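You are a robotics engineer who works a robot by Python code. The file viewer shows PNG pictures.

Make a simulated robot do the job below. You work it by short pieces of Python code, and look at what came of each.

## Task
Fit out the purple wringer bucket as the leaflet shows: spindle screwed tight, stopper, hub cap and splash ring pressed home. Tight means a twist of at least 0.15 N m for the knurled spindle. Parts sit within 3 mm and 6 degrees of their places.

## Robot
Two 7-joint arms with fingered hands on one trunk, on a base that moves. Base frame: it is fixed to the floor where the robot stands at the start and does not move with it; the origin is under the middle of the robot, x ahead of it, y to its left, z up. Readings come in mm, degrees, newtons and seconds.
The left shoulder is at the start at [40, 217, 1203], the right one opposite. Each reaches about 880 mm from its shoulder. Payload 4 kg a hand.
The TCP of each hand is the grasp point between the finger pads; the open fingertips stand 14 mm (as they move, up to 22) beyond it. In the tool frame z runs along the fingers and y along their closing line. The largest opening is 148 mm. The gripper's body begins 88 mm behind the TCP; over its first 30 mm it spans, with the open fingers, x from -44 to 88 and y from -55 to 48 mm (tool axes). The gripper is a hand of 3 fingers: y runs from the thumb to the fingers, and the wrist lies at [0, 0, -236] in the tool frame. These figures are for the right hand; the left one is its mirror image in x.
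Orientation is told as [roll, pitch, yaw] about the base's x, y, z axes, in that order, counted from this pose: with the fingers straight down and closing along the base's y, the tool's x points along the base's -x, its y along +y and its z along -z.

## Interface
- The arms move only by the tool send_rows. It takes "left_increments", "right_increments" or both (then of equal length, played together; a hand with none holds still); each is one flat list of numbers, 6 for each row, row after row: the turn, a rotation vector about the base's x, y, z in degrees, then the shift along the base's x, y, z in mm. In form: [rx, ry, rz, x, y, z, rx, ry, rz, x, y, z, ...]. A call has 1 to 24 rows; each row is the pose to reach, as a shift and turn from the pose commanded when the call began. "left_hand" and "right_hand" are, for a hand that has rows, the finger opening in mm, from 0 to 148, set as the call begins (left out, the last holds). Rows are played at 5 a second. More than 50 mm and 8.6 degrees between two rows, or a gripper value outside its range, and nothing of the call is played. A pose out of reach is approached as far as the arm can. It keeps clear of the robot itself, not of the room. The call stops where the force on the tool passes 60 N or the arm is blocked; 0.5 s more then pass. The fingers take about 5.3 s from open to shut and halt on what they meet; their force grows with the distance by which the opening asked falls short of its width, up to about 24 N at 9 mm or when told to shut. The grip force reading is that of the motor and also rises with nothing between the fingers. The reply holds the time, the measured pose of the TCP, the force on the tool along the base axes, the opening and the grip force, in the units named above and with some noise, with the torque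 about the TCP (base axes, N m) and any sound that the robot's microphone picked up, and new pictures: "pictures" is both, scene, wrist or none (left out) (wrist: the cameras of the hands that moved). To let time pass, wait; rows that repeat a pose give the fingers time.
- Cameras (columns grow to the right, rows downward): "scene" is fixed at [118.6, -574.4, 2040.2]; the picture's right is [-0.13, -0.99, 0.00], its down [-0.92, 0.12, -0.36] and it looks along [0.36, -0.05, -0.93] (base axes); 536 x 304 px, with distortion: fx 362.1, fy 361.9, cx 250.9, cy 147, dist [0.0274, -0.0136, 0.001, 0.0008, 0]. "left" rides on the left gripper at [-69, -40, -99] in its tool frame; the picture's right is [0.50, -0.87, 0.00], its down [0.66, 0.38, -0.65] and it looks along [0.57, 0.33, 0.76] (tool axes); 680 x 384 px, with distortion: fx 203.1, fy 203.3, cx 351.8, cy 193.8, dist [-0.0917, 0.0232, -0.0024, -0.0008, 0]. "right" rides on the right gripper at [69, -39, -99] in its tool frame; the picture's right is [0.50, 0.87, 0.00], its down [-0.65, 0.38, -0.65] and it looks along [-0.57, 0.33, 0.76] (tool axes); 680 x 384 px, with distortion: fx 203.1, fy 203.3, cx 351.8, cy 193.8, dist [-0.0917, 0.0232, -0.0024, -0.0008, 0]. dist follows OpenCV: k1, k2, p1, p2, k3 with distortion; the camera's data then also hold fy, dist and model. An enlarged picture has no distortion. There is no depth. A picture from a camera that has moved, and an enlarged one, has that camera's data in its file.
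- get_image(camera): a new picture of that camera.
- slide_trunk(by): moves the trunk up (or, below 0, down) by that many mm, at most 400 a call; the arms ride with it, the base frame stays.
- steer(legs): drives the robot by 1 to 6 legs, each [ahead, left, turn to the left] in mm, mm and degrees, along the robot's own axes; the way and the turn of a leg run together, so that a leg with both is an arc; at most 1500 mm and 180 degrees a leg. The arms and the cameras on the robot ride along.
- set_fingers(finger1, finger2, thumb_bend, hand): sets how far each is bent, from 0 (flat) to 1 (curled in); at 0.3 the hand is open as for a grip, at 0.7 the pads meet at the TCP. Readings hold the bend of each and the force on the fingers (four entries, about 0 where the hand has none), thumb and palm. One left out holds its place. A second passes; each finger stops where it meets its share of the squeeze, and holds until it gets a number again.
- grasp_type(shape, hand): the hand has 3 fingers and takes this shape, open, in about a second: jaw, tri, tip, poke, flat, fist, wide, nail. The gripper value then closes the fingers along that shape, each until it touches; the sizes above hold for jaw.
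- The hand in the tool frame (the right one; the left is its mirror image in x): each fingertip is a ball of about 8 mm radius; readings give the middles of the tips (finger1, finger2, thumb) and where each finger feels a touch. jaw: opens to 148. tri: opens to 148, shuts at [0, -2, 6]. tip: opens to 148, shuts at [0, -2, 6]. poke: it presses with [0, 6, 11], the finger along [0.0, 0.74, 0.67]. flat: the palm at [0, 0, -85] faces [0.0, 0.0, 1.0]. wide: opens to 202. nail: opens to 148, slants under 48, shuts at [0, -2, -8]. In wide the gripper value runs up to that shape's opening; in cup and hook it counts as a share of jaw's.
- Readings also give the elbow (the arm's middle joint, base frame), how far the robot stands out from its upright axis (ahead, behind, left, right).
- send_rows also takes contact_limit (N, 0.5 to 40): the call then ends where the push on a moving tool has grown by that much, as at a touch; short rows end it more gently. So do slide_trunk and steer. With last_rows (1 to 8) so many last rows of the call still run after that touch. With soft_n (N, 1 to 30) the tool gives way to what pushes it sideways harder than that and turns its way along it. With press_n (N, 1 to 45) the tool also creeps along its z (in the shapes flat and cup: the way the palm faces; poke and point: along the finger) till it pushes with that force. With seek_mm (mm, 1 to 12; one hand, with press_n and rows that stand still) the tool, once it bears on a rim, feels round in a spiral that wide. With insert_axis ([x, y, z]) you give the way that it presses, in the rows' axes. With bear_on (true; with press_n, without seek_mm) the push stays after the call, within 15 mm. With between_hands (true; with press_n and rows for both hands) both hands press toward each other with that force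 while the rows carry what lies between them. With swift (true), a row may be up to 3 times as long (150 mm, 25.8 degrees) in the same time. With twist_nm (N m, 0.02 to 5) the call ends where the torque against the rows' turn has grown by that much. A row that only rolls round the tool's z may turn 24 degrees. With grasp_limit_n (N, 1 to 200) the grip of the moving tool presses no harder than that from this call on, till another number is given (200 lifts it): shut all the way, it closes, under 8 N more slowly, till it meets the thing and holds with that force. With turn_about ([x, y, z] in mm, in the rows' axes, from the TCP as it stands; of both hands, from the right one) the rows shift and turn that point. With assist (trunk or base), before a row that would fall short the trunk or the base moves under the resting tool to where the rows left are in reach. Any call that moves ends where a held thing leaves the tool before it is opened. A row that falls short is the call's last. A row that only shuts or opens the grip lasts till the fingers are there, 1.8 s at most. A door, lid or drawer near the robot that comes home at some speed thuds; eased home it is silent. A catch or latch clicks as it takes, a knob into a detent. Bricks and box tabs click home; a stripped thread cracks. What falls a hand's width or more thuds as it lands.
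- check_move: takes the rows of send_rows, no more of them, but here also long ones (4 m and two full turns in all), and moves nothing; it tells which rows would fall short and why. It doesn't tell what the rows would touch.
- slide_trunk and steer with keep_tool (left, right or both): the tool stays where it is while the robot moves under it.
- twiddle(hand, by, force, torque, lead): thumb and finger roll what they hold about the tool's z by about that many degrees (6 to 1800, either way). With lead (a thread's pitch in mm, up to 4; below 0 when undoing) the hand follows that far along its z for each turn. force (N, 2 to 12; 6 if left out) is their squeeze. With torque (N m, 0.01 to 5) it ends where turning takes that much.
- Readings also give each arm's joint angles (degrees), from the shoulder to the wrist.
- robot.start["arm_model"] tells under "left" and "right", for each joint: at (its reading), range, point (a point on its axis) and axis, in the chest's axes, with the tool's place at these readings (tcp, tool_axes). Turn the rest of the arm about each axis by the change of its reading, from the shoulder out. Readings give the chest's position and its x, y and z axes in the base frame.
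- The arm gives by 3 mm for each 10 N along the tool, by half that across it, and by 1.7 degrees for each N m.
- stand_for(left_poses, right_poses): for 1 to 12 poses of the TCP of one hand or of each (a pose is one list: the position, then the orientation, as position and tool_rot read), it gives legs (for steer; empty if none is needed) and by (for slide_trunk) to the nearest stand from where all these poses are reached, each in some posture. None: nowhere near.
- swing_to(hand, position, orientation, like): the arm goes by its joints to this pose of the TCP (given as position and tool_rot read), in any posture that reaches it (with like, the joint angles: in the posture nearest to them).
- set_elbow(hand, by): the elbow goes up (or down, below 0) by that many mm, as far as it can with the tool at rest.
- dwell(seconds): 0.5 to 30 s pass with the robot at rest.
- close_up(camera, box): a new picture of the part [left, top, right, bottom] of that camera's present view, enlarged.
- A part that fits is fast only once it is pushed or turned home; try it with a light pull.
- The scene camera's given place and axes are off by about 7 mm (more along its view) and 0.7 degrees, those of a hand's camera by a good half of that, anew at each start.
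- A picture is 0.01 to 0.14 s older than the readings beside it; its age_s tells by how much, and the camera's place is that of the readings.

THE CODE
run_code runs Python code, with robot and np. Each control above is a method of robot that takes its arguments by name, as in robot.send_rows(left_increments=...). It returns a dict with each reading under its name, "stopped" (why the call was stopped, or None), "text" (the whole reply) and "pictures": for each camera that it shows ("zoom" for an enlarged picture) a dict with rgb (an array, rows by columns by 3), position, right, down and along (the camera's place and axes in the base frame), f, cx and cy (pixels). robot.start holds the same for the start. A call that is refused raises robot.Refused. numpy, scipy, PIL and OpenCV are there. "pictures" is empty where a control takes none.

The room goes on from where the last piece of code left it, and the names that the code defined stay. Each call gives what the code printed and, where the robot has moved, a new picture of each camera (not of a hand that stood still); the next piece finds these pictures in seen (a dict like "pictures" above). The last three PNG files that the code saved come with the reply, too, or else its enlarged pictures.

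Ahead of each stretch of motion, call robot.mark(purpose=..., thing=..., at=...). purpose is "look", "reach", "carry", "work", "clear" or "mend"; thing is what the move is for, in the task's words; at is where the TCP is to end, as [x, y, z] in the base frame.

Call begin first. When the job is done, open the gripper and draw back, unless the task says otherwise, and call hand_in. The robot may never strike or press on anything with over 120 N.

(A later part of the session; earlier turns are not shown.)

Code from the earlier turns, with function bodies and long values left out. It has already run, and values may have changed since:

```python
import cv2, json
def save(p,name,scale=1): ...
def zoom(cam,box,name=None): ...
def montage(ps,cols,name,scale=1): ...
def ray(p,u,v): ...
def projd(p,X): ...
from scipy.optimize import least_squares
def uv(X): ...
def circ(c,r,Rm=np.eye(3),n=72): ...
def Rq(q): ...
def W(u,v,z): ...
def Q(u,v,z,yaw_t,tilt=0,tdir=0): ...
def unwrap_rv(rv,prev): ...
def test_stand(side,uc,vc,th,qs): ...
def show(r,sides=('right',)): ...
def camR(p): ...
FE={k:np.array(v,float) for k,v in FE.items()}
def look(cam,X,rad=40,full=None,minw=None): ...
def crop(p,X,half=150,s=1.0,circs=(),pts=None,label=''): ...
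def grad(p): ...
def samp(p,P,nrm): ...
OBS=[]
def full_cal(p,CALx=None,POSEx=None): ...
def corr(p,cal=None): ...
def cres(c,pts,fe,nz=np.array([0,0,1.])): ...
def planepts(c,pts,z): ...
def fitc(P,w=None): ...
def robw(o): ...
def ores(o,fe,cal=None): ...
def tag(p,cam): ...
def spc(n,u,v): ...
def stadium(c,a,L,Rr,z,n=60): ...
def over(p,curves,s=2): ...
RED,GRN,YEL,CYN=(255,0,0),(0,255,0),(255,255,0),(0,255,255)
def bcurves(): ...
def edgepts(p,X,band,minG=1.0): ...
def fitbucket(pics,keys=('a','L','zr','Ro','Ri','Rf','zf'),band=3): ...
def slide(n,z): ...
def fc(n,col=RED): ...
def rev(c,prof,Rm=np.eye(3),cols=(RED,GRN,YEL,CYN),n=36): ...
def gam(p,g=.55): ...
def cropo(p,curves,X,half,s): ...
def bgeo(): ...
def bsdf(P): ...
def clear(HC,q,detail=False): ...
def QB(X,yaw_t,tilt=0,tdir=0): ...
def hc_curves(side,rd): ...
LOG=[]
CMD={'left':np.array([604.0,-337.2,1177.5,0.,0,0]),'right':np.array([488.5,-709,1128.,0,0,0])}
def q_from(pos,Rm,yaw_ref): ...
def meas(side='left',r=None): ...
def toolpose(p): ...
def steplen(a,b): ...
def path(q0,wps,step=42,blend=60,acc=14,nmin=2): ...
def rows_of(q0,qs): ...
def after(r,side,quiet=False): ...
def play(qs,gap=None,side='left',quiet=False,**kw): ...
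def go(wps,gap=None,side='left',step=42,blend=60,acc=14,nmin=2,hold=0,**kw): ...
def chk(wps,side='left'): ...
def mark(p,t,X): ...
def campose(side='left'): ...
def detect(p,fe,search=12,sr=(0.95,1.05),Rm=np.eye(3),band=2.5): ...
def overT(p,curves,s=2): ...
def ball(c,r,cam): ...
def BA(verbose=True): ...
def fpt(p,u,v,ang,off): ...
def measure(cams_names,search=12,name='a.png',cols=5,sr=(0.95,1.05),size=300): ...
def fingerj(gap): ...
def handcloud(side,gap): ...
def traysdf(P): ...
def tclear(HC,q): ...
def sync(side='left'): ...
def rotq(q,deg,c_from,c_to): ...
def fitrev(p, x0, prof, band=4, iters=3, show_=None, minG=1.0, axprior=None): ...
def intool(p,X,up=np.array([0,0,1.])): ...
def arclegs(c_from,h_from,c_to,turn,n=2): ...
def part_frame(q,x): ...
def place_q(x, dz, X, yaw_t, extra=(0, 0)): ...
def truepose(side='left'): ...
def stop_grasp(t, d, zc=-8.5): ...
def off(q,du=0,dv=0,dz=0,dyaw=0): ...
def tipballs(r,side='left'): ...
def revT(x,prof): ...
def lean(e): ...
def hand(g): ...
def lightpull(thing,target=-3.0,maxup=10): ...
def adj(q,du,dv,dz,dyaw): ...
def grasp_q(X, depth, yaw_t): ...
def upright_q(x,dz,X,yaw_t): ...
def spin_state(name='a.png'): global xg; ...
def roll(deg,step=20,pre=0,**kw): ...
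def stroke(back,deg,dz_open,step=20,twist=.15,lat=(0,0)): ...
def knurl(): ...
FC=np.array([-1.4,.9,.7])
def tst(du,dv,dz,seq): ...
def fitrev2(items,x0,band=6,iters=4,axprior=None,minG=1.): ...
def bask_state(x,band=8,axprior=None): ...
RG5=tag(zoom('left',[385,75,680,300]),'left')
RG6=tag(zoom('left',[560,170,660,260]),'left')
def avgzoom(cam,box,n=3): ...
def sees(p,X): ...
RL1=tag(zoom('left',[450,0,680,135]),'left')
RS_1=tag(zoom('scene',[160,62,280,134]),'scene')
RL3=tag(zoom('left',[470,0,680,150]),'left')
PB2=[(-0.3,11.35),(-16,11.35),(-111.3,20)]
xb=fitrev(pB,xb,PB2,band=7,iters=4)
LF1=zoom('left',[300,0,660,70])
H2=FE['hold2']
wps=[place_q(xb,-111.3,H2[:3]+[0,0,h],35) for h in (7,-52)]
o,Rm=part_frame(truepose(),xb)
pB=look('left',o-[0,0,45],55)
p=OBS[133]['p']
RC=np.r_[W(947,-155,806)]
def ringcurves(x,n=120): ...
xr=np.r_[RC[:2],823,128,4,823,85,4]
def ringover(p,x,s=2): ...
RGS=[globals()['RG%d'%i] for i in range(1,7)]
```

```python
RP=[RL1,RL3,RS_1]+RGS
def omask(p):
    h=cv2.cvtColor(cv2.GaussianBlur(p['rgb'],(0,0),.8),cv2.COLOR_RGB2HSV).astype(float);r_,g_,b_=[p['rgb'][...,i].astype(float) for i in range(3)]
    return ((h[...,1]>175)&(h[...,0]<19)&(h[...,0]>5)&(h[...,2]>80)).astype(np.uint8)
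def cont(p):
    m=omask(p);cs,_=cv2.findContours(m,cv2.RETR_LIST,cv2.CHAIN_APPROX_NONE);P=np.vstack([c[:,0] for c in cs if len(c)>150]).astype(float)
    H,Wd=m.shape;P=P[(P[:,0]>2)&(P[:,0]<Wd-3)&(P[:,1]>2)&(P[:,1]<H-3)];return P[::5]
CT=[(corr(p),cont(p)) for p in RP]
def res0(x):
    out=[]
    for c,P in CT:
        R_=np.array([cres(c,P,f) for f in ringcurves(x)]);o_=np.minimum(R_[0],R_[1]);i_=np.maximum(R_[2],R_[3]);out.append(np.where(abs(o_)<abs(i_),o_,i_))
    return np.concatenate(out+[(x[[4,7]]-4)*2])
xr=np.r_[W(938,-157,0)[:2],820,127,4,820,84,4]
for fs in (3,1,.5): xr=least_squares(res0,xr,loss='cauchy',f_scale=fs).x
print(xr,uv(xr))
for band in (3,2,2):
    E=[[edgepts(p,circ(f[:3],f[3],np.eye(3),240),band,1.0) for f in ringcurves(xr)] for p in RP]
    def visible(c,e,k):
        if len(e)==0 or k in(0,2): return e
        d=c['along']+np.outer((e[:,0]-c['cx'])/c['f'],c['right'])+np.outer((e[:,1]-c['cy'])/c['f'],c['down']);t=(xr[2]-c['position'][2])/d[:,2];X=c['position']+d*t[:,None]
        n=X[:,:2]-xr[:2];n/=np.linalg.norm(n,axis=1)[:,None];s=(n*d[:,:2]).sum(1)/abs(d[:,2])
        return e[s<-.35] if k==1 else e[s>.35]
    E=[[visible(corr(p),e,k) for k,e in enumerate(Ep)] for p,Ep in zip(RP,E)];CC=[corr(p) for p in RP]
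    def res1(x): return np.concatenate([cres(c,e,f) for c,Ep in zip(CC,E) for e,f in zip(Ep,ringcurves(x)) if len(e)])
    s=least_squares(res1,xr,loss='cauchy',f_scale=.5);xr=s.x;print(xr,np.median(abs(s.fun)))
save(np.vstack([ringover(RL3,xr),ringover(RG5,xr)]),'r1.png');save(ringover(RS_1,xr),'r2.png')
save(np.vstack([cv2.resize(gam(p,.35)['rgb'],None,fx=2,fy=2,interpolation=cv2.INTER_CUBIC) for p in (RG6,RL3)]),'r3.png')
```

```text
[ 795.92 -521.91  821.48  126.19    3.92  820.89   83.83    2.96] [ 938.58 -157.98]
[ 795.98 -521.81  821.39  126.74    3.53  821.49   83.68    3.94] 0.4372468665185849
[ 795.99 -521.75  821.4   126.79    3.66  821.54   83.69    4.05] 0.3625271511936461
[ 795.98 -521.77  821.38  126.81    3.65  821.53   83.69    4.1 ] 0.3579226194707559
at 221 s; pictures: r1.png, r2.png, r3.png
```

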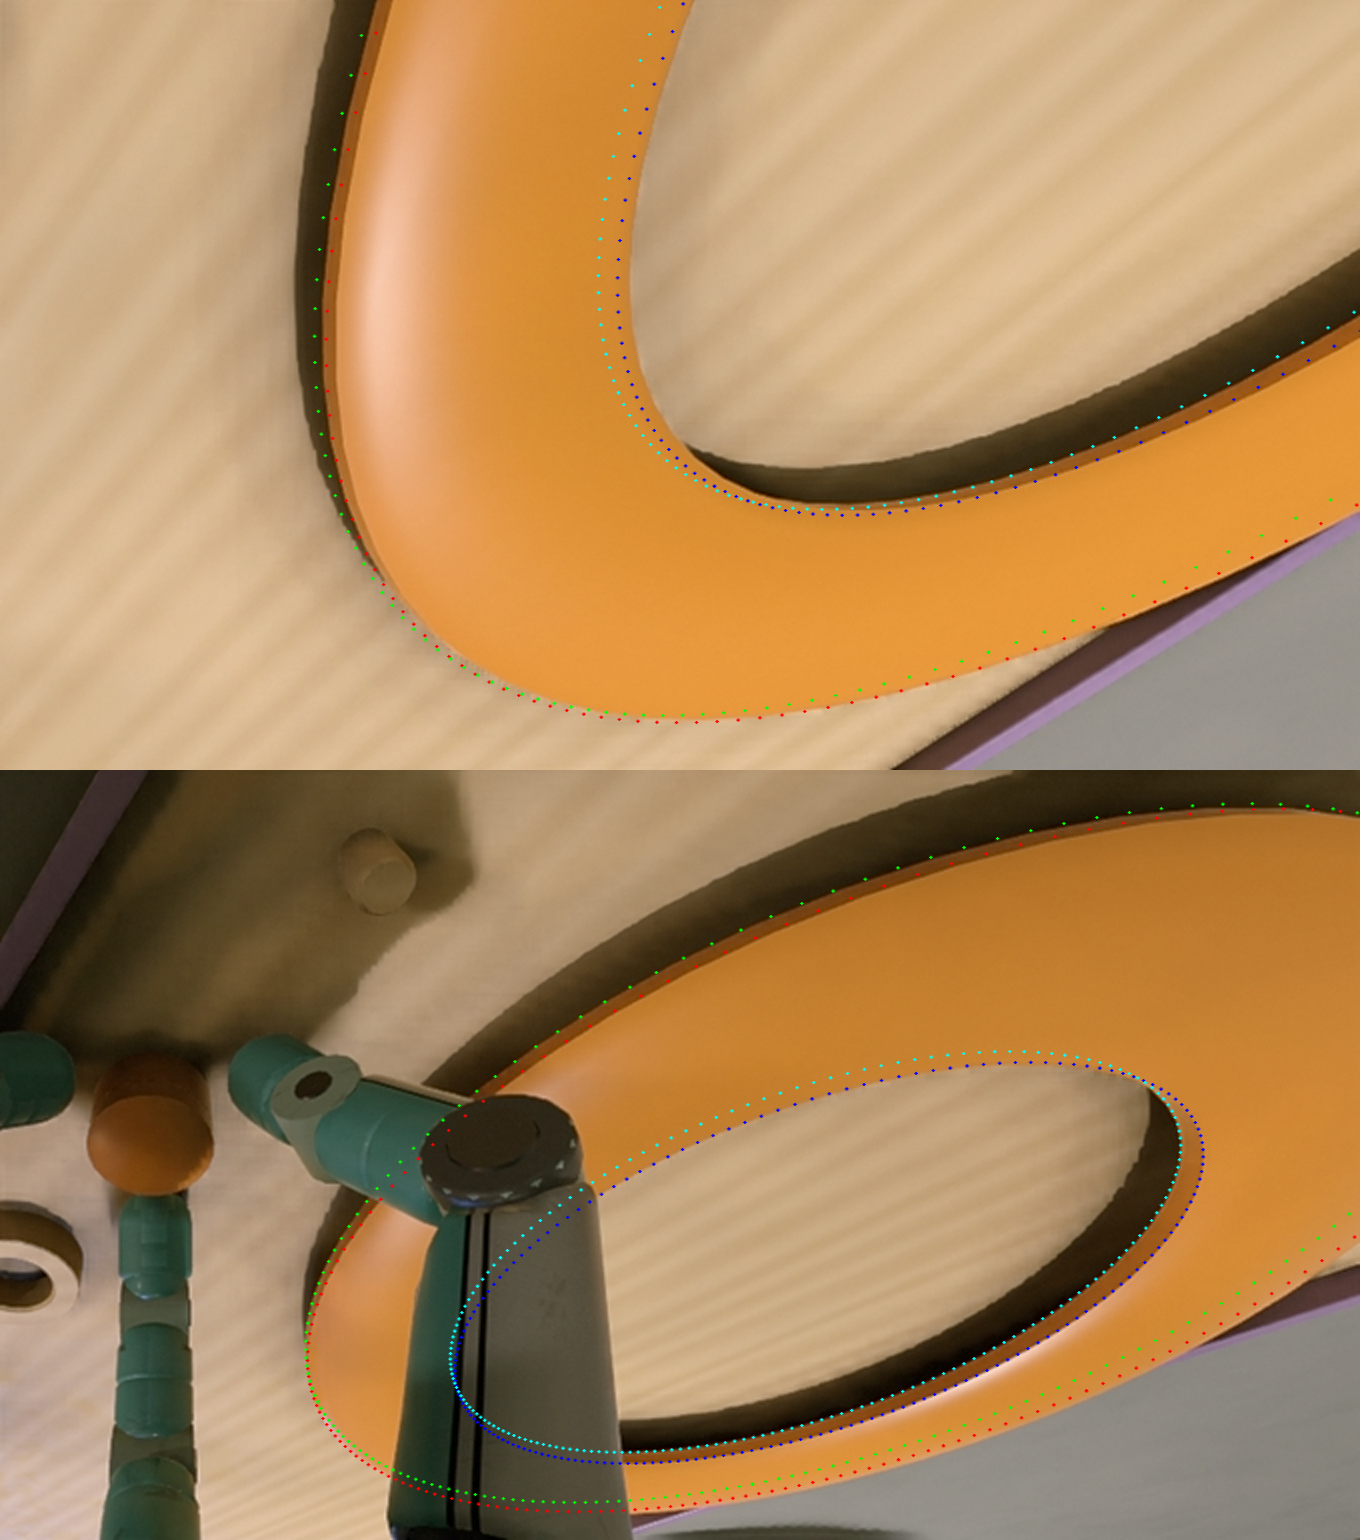

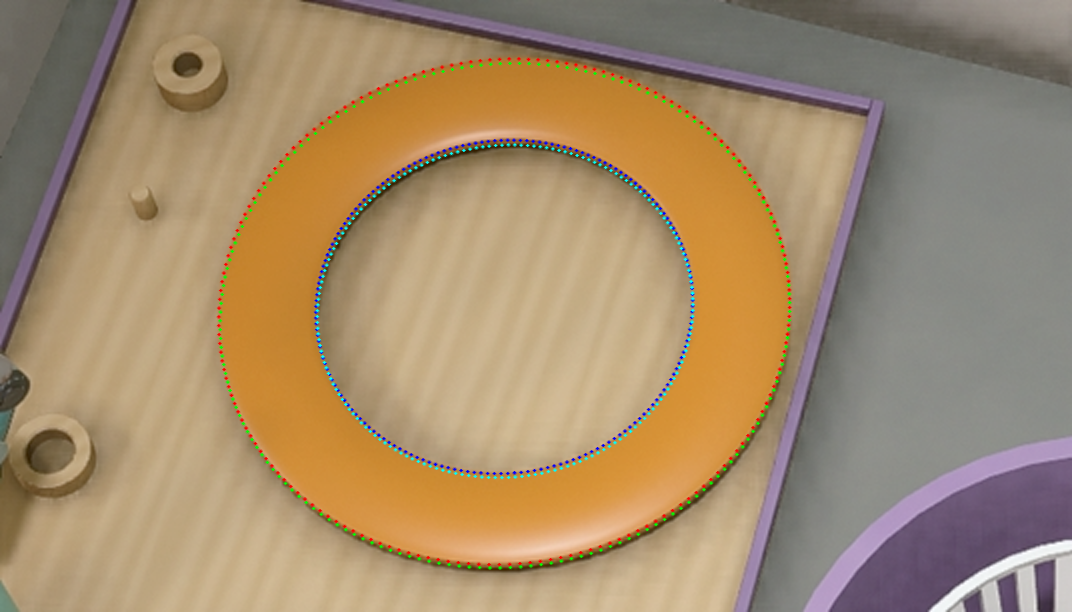

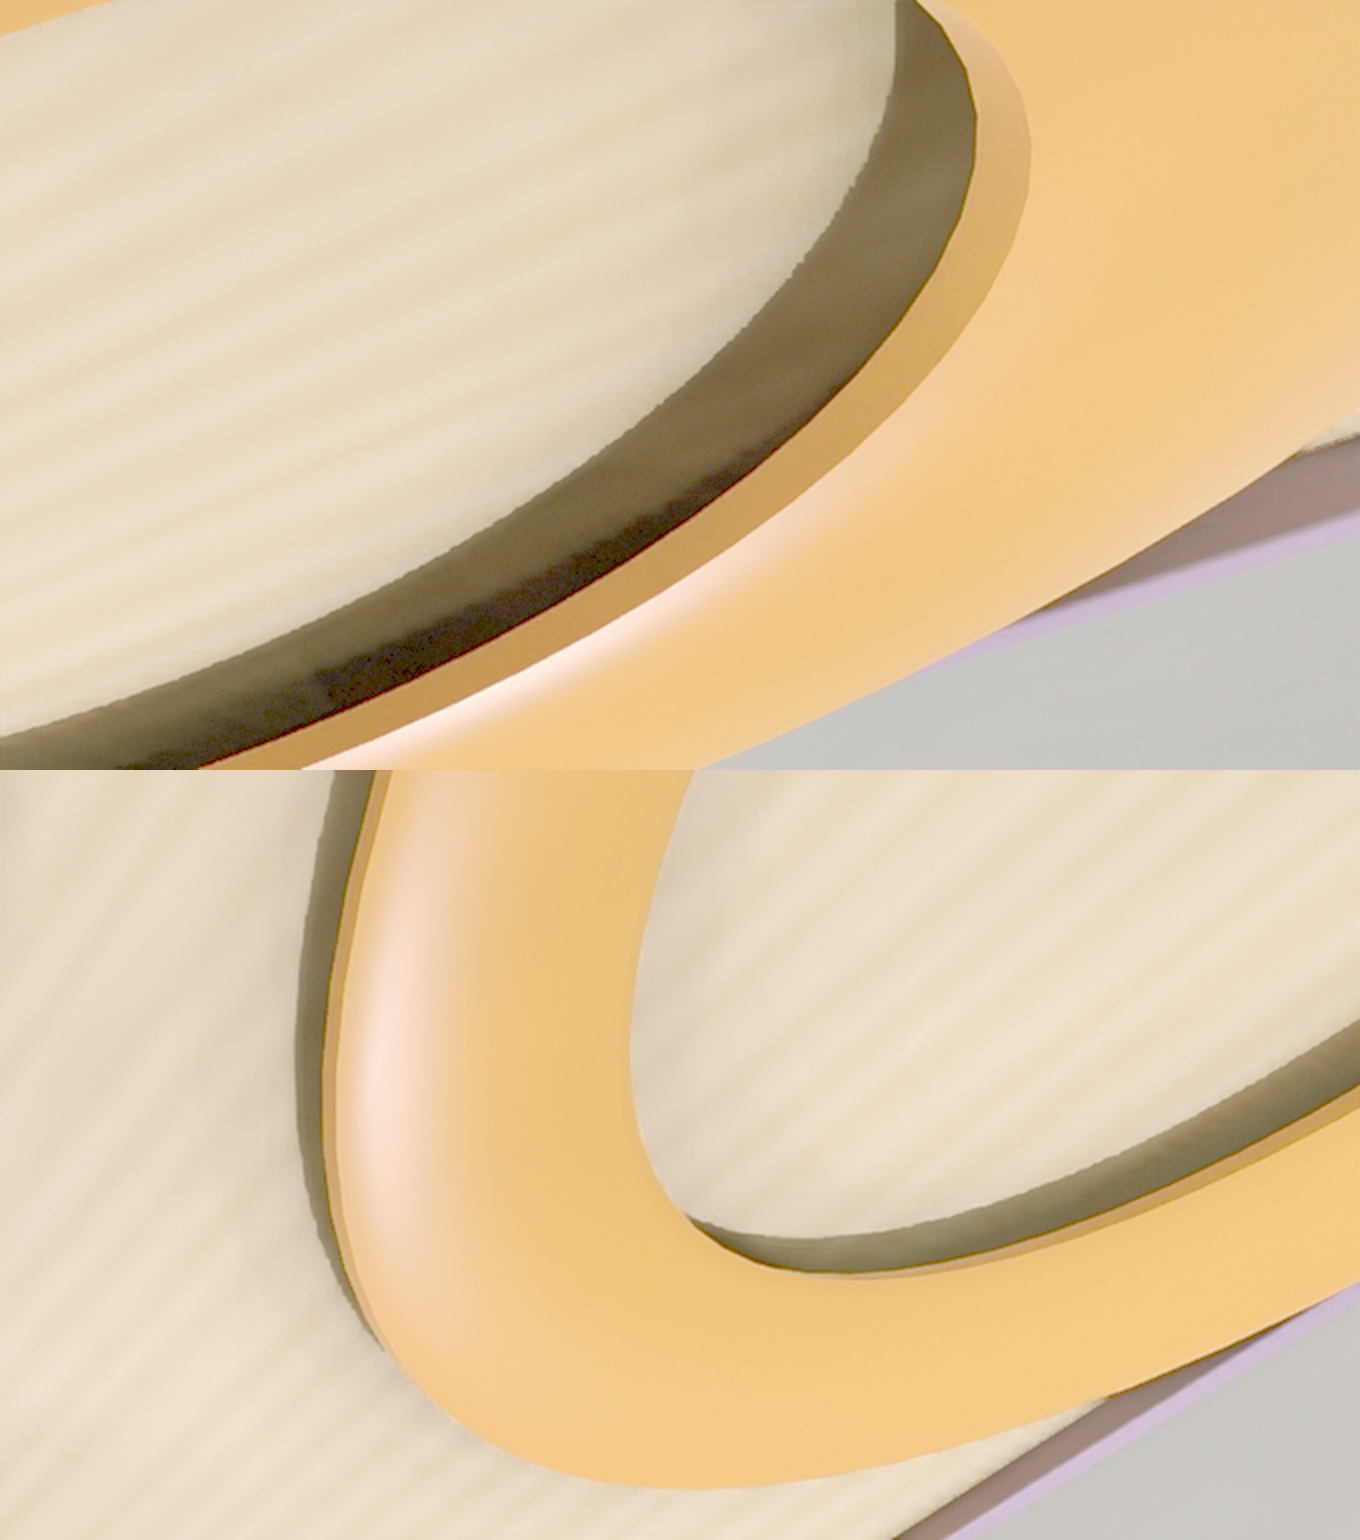

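```python
for g in (40,100,120,130,135,148): print(g,np.round(fingerj(g),1).tolist())
pr=robot.get_image(camera='right')['pictures']['right'];save(gam(pr,.7),'r1.png',2)
```

```text
40 [[38.0, -92.0], [54.9, -40.7], [44.3, -9.5], [28.0, 6.0]]
100 [[38.0, -92.0], [68.1, -47.2], [67.9, -14.2], [58.0, 6.0]]
120 [[38.0, -92.0], [70.0, -48.5], [73.9, -15.7], [68.0, 6.0]]
130 [[38.0, -92.0], [70.2, -48.7], [76.4, -16.2], [73.0, 6.0]]
135 [[38.0, -92.0], [70.1, -48.6], [77.4, -16.4], [75.5, 6.0]]
148 [[38.0, -92.0], [68.7, -47.6], [79.3, -16.3], [82.0, 6.0]]
at 221 s; pictures: r1.png
```

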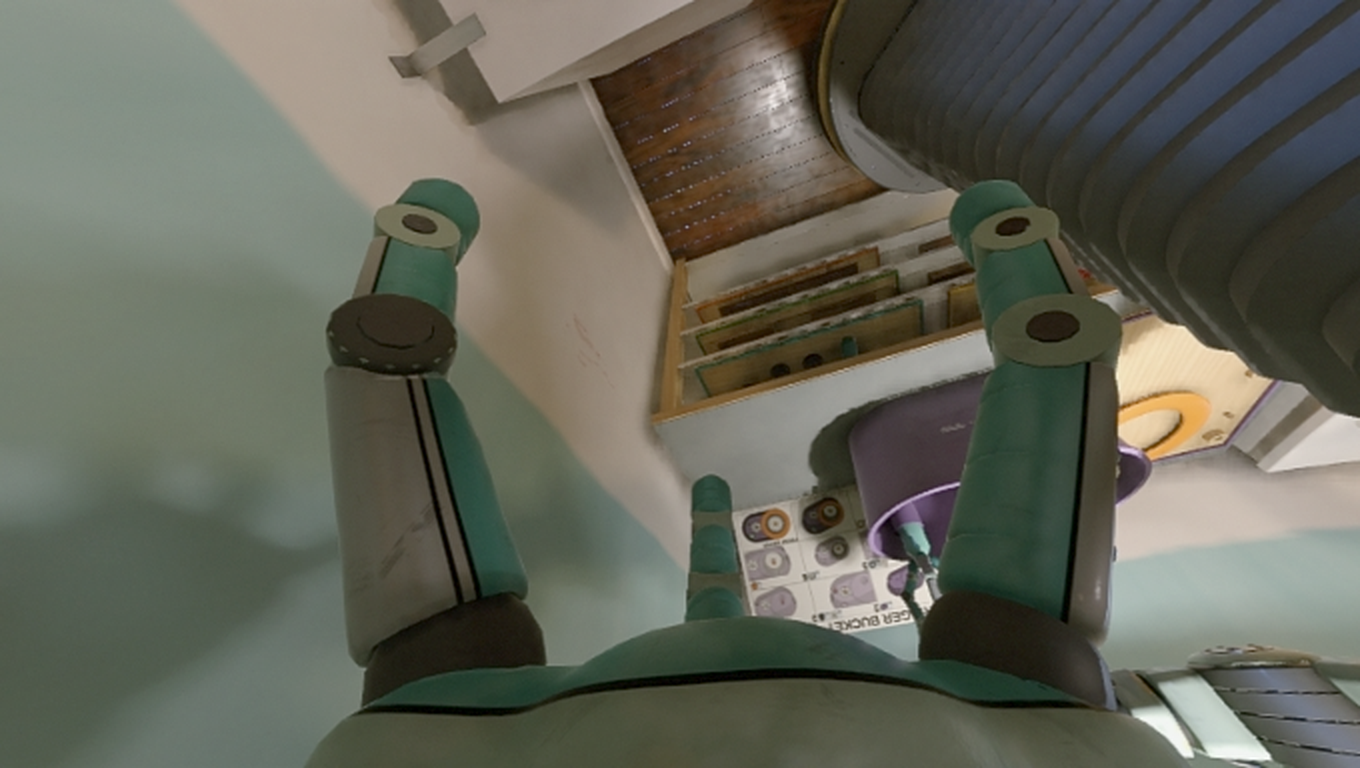

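```python
pz=tag(zoom('right',[430,75,600,200]),'right');save(gam(pz,.6),'r1.png',2)
pr=tag(pr,'right')
def toolray(p,u,v):
    pt,Rt=toolpose(p);pp=dict(p);pp['stop']=None;o,d=ray(corr(pp),u,v);return Rt.T@(o-pt),Rt.T@d
for (u,v,hw) in [(392,327,10.5),(417,224,9),(1055,327,10.5),(1013,226,9)]:
    o,d=toolray(pr,u/2,v/2);best=None
    for a in (30,-90):
        e=np.array([np.cos(np.radians(a)),np.sin(np.radians(a)),0]);n=np.array([-e[1],e[0],0]);n*=np.sign(n@o);t=(hw-n@o)/(n@d)
        if 0<t<200: X=o+t*d;print(u,v,a,'r',round(X@e,1),'z',round(X[2],1))
# side view of the finger, rectified onto its near side plane
def rect(p,a,hw,s=8):
    pt,Rt=toolpose(p);pp=dict(p);pp['stop']=None;c=corr(pp);e=np.array([np.cos(np.radians(a)),np.sin(np.radians(a)),0]);n=np.array([-e[1],e[0],0]);n*=np.sign(n@(Rt.T@(c['position']-pt)))
    rr,zz=np.meshgrid(np.arange(50,120,1/s),np.arange(-70,25,1/s));X=rr[...,None]*e+hw*n+zz[...,None]*np.array([0,0,1.]);a_=projd(c,pt+X.reshape(-1,3)@Rt.T).reshape(*rr.shape,2).astype(np.float32)
    im=cv2.remap(gam(p,.6)['rgb'],a_[...,0],a_[...,1],cv2.INTER_CUBIC)
    for r_ in range(50,120,10): cv2.line(im,((r_-50)*s,0),((r_-50)*s,im.shape[0]),(255,255,0),1);cv2.putText(im,str(r_),((r_-50)*s+2,12),0,.4,(255,0,0))
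    for z_ in range(-70,25,10): cv2.line(im,(0,(z_+70)*s),(im.shape[1],(z_+70)*s),(255,255,0),1);cv2.putText(im,str(z_),(2,(z_+70)*s+12),0,.4,(255,0,0))
    return im
save(np.hstack([rect(pz,30,9),rect(pz,30,0)]),'r2.png')
```

```text
392 327 -90 r 62.8 z -49.8
417 224 -90 r 74.3 z -18.3
1055 327 30 r 64.5 z -51.4
1013 226 30 r 74.9 z -20.3
at 221 s; pictures: r1.png, r2.png
```

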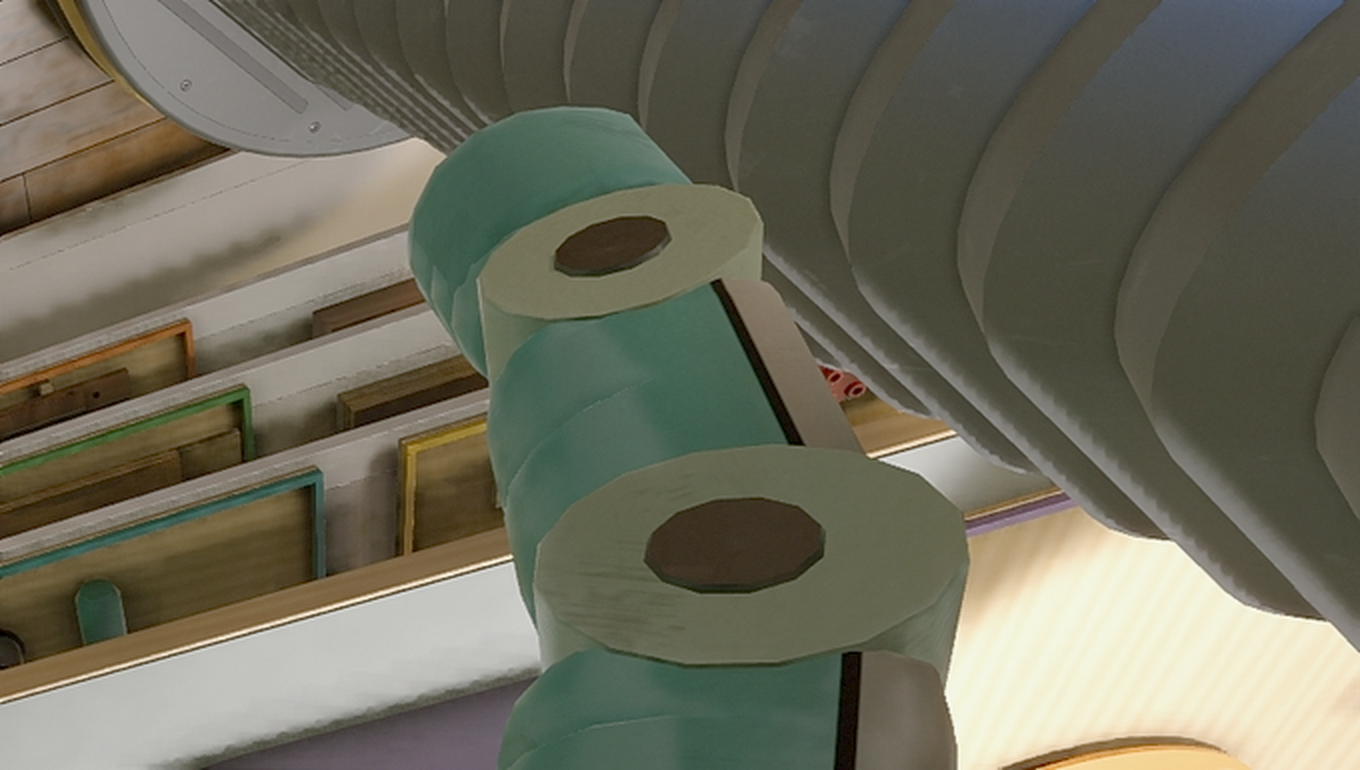

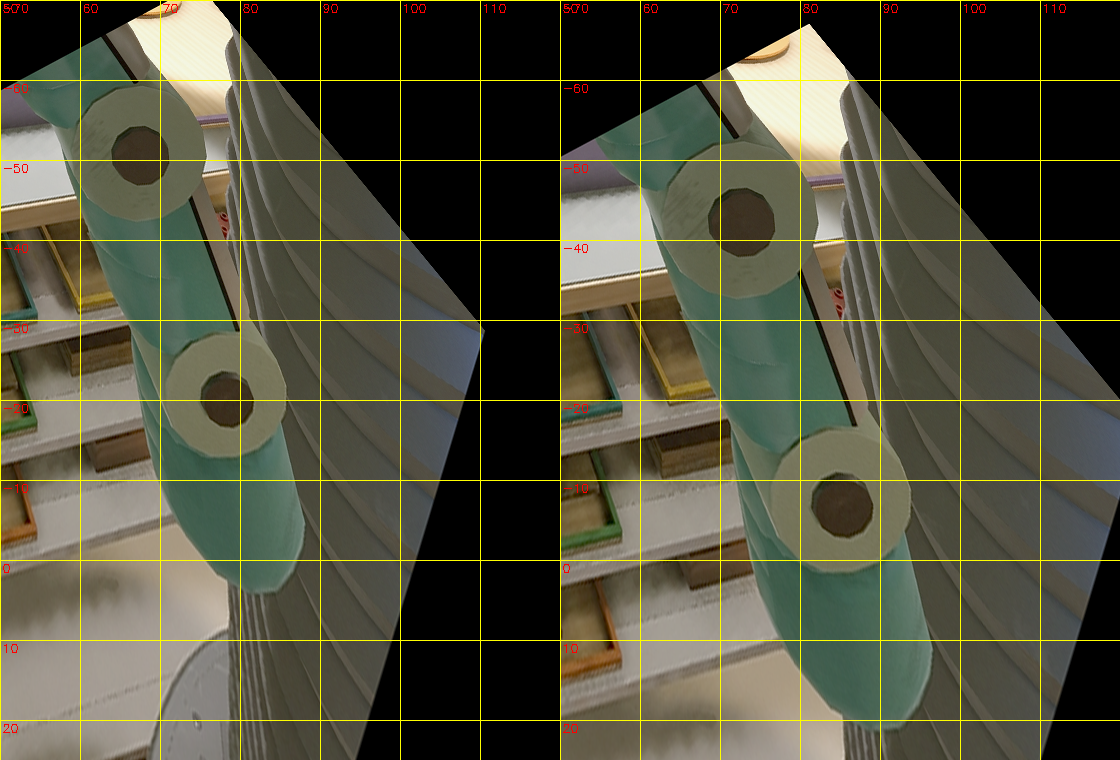

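```python
print(sorted({(round(l[2]['left_finger_gap']),round(float(np.mean(np.array(l[2]['left_fingertips'])[:,2])),0)) for l in LOG if l[2].get('left_shape')=='jaw'}))
q0=CMD['left'].copy()
qup=np.r_[q0[:2],q0[2]+48,q0[3],0,0]
mark('clear','bottle',qup)
qs=np.vstack([[q0],path(q0,[qup],24,10,8)])
r=play(qs,gap=38)
sync()
FE['bottle2']=np.r_[FE['hold2'][:2],1044.8,11.35]
p=look('left',FE['bottle2'][:3]-[0,0,40],55);ps=look('scene',FE['bottle2'][:3]-[0,0,40],70)
save(over(gam(p,.7),rev(FE['bottle2'],PB2[:2]+[(-30,20)])+rev(FE['hold2'],[(0,24.5)],cols=(CYN,))),'c.png');save(over(gam(ps,.8),rev(FE['bottle2'],PB2[:2]+[(-30,20)])),'d.png')
```

```text
[(14, 7.0), (16, 6.0), (17, 6.0), (19, 6.0), (20, 5.0), (21, 4.0), (21, 6.0), (22, 5.0), (22, 6.0), (23, 5.0), (23, 6.0), (24, 5.0), (25, 5.0), (26, 5.0), (29, 4.0), (29, 6.0), (30, 5.0), (30, 6.0), (32, 4.0), (32, 6.0), (33, 4.0), (34, 6.0), (36, 5.0), (38, 6.0), (40, 6.0), (41, 6.0), (41, 7.0), (42, 6.0), (43, 5.0), (44, 6.0), (45, 6.0)]
t 223.2 stopped: None
left pos [453.0, -964.9, 1089.9] rot [-0.2, -0.4, 10.9] F [0.5, -0.3, 0.3] T [0.03, 0.02, 0.01]
  gap 39.1 grip 0.0 ff [0.0, 0.0, 0.0, 0.1, 0.1, 0.0] tips [[-23.0, 13.8, 4.8], [23.8, 13.6, 6.1], [0.0, -26.7, 6.2]]
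  j [86.5, 16.6, -78.5, 48.9, -139.4, 117.5, -12.9] elbow [496.7, -684.0, 1302.8]
  extra {"left joints allow a turn about the tool's z of": [160.0, -190.0]}
  meas-cmd [ 0.5   0.3   0.1  -0.5  -0.43  0.12]
cam-cmd [-0.01  0.26  0.9  -0.45 -0.45  0.01]
at 223 s; pictures: scene, left, c.png, d.png
```

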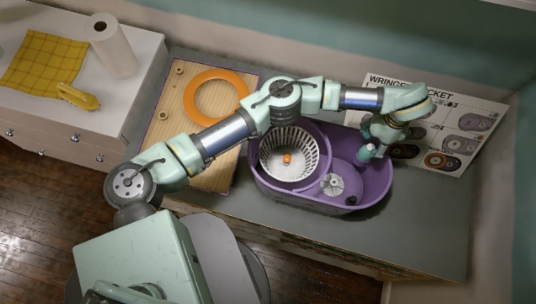

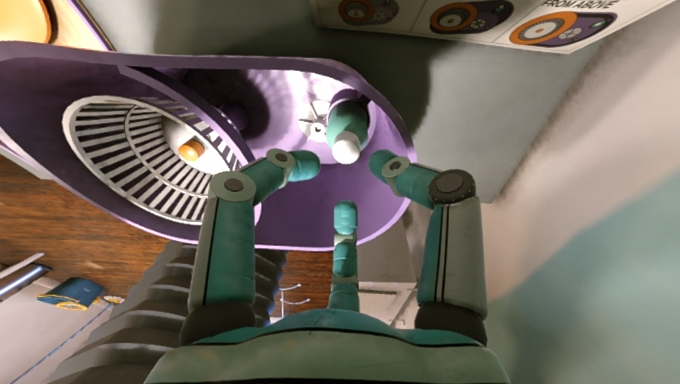

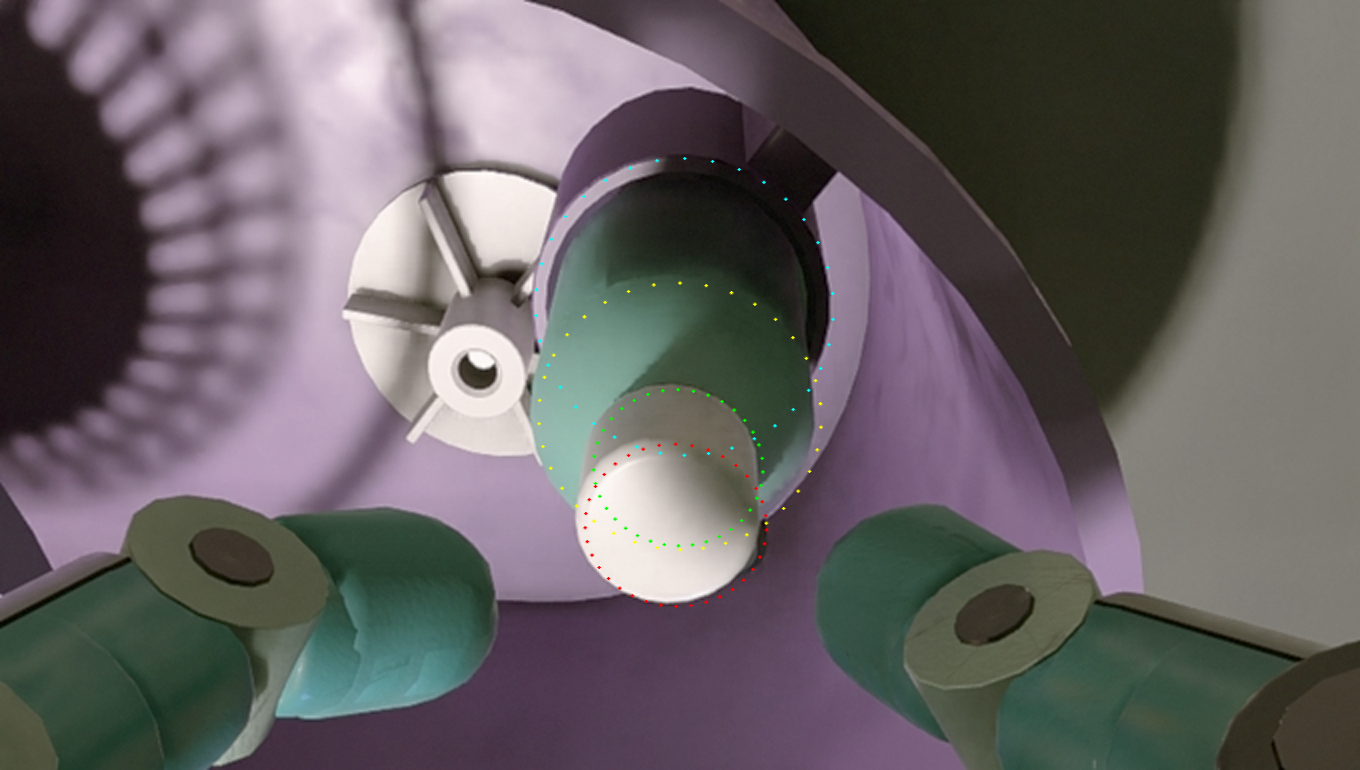

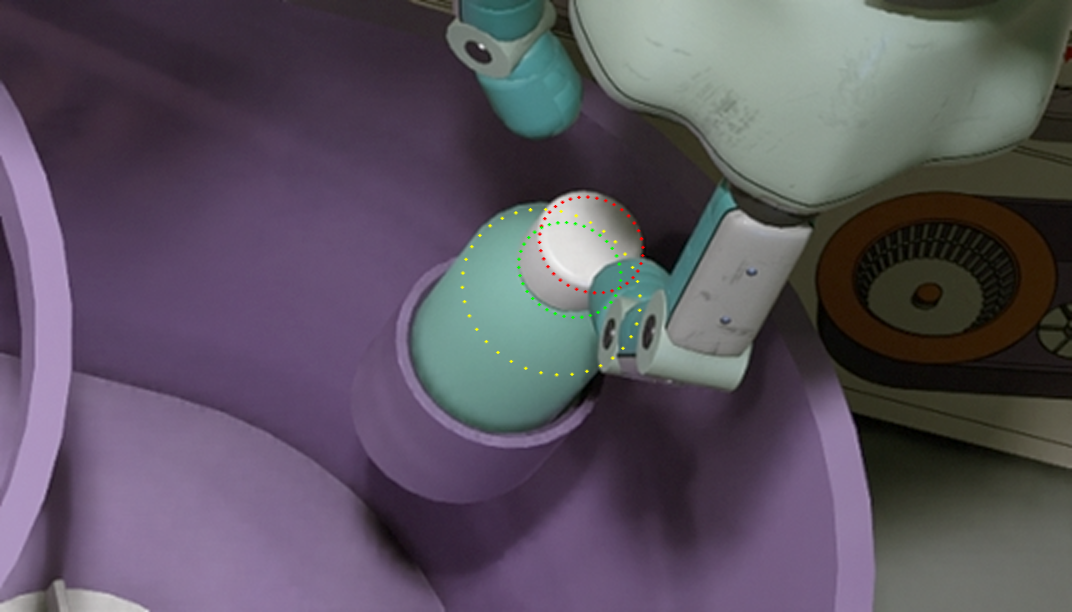

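```python
FE['ring']=np.r_[xr[:2],821.45,83.7]
q0=CMD['left'].copy()
qg=grasp_q(FE['ring'],5,55);print(qg)
wps=[Q(850,-470,1095,42),Q(930,-200,1060,52),off(qg,dz=130),off(qg,dz=38)]
qs=path(q0,wps,42,[120,110,40]);print(len(qs))
Hc=hand(120);print([round(clear(Hc,q)) for q in qs],clear(hand(136),qg,True))
t=chk(list(qs)+[qg]);print(t)
if t.startswith('every') and min(clear(Hc,q) for q in qs)>25:
    mark('reach','splash ring',qg)
    r=play(qs,gap=120)
    sync()
    pR=tag(robot.get_image(camera='left')['pictures']['left'],'left');save(ringover(pR,xr),'r1.png')
```

```text
[ 795.25 -523.26  823.15   31.3     0.      0.  ]
20
[62, 62, 62, 63, 63, 63, 69, 72, 56, 51, 64, 90, 119, 147, 165, 179, 188, 191, 193, 194] {'fing': [194.0, 989.0, 486.0], 'palm': [211.0, 999.0, 488.0], 'cam': [299.0, 992.0, 563.0], 'neck': [197.0, 999.0, 481.0]}
every row is in reach
t 228.3 stopped: None
left pos [796.0, -523.4, 861.2] rot [-0.1, 0.4, 31.4] F [0.4, -0.2, 0.4] T [-0.01, 0.01, 0.0]
  gap 118.9 grip 0.0 ff [0.0, 0.0, 0.0, 0.0, 0.0, 0.0] tips [[-59.6, 33.9, 5.5], [58.9, 34.0, 5.8], [-0.3, -67.8, 6.2]]
  j [44.5, 81.2, -81.6, 76.9, -104.1, 61.6, -6.9] elbow [685.9, -324.7, 1267.4]
  extra {"left joints allow a turn about the tool's z of": [160.0, -180.0]}
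  meas-cmd [ 0.75 -0.14  0.05  0.1   0.29  0.29]
cam-cmd [-1.56  0.63  1.93  0.15  0.34  0.23]
at 228 s; pictures: scene, left, r1.png
```

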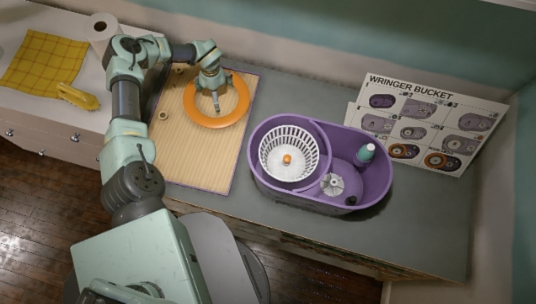

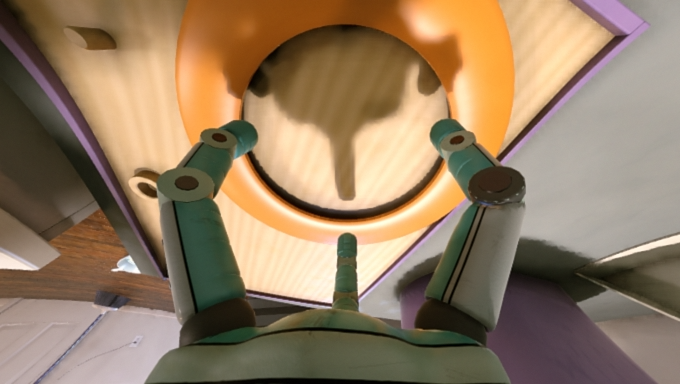

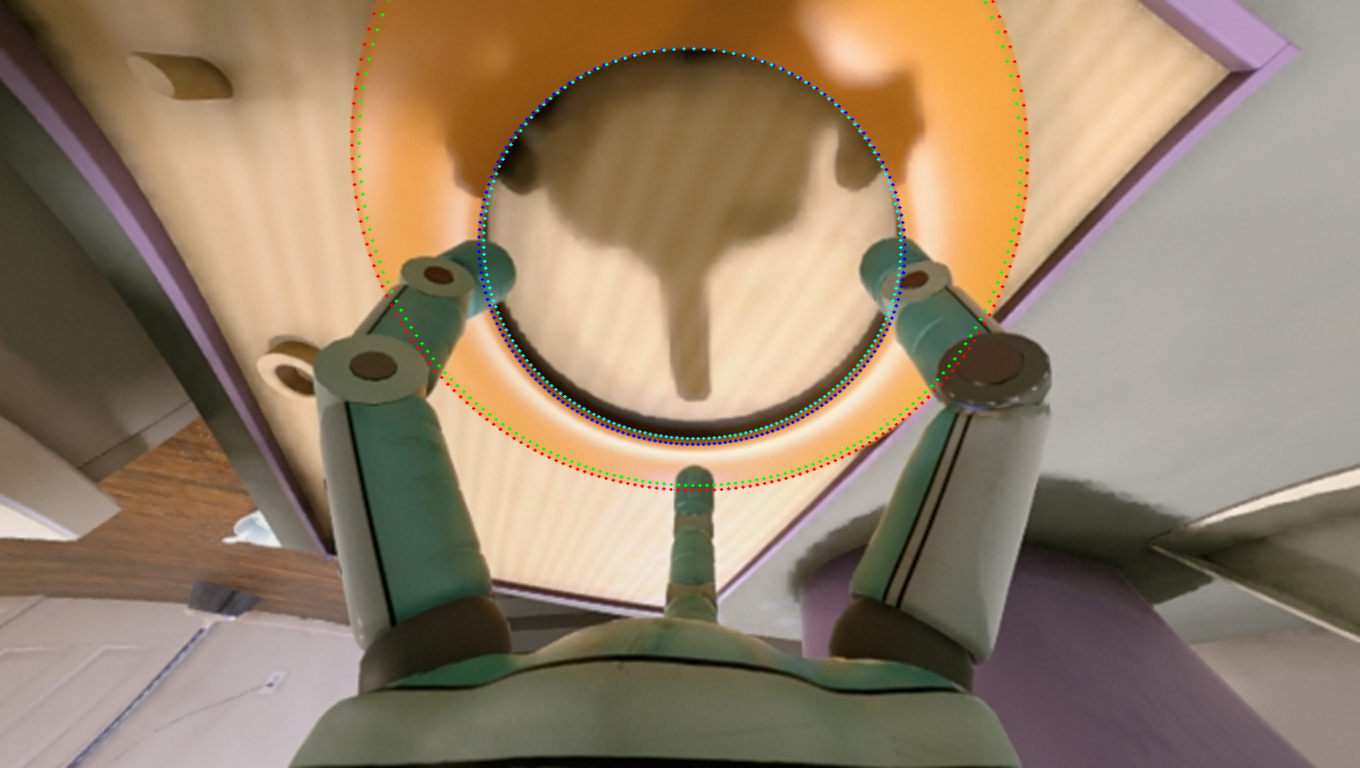

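```python
pz=tag(zoom('left',[150,10,540,250]),'left')
PR=[(0,83.7),(0,126.8)]
xr0=intool(pz,FE['ring'][:3]);print(xr0)
xg=fitrev(pz,np.r_[xr0[:3],0,0],PR,band=3,iters=4,show_='r1.png')
print(part_frame(campose(),xg))
pf=tag(zoom('left',[140,100,290,220]),'left')
save(np.hstack([rect(pf,150,9),rect(pf,-90,9)]),'r2.png')
```

```text
[-2.7  -0.44 41.61 -0.02 -0.41]
in hand [-2.38  0.08 40.71  0.38 -0.51] med 0.149 140
cam-cmd [-1.15  0.38  0.94  0.02  0.02 -0.03]
(array([ 795.44, -521.49,  822.36]), array([[ 0.85, -0.52, -0.01],
       [ 0.52,  0.85,  0.  ],
       [ 0.  , -0.01,  1.  ]]))
at 228 s; pictures: r1.png, r2.png
```

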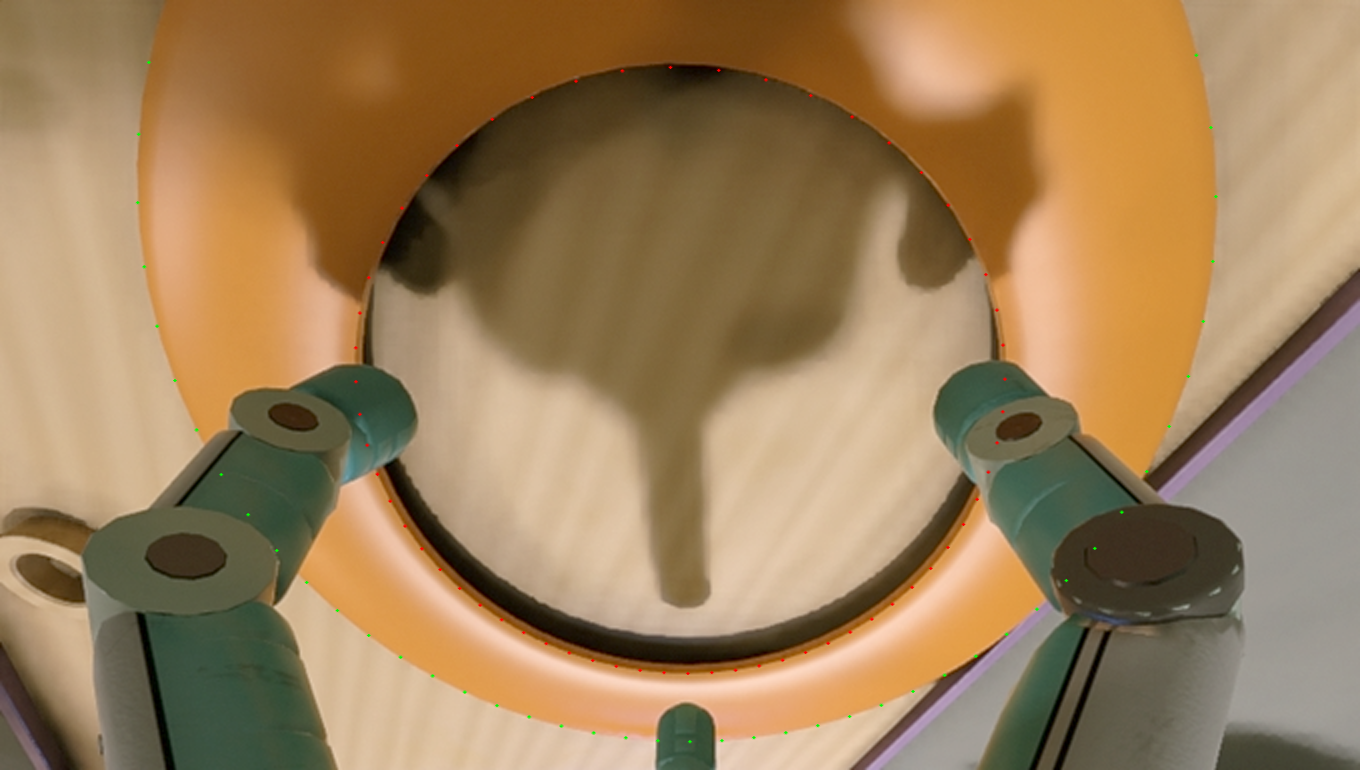

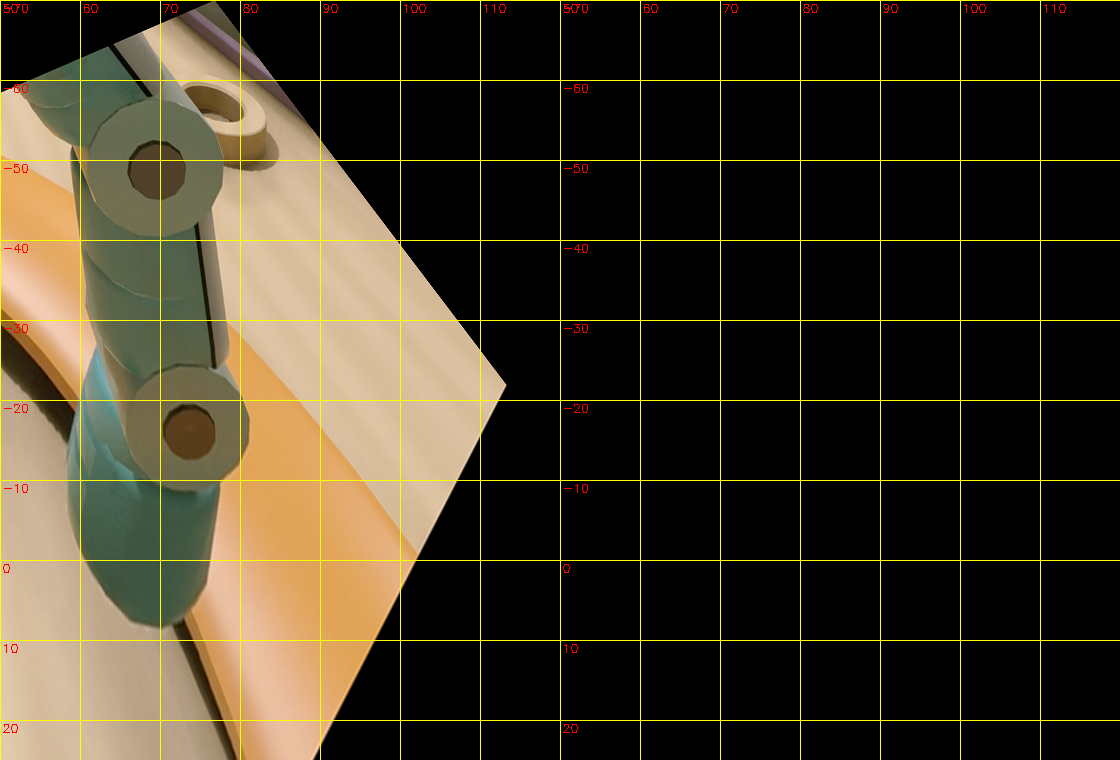

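```python
o,Rm=part_frame(CMD['left'],xg)
qg=grasp_q(o,5.5,55);print(qg-CMD['left'])
mark('reach','splash ring',qg)
r=go([qg],step=5,acc=3,contact_limit=4,quiet=True)
print(r['stopped'],r['left_contact_force'],r['left_finger forces'],meas()-qg)
if not r['stopped'] and max(r['left_finger forces'])<1:
    r=play([qg]*2,gap=148)
    pz=tag(zoom('left',[100,10,590,300]),'left')
    xg=fitrev(pz,np.r_[FC+[0,0,.5],0,0],PR,band=6,iters=4,show_='r1.png')
```

```text
[  1.04  -0.37 -39.52  -0.12  -0.31  -0.26]
None [0.5, 0.5, 0.5] [0.0, 0.0, 0.0, 0.0, 0.0, 0.1] [-0.49 -0.51  0.08  0.1  -0.1   0.17]
t 232.1 stopped: None
left pos [796.0, -524.1, 823.3] rot [0.0, -0.1, 31.4] F [-0.6, 1.1, 3.2] T [-0.14, 0.03, -0.04]
  gap 145.5 grip 0.0 ff [7.1, 8.8, 0.0, 0.0, 11.0, 0.0] tips [[-66.7, 38.1, 8.0], [66.9, 36.8, 6.9], [0.4, -77.6, 7.4]]
  j [41.1, 76.7, -82.0, 71.0, -102.1, 56.9, -7.2] elbow [682.6, -338.7, 1242.5]
  extra {'left_mean force': [-0.32, 0.72, 1.23], 'left_touch': [[-73.7, 41.1, 6.4], [73.1, 41.7, 4.3], [-4.6, -85.4, 5.7]], 'right_mean force': [-0.1, -0.29, -0.01], "left joints allow a turn about the tool's z of": [160.0, -180.0]}
  meas-cmd [ 0.11 -0.71  0.68  0.1  -0.09 -0.05]
in hand [-2.21 -0.21  2.11  0.1   0.13] med 0.185 131
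at 232 s; pictures: scene, left, r1.png
```

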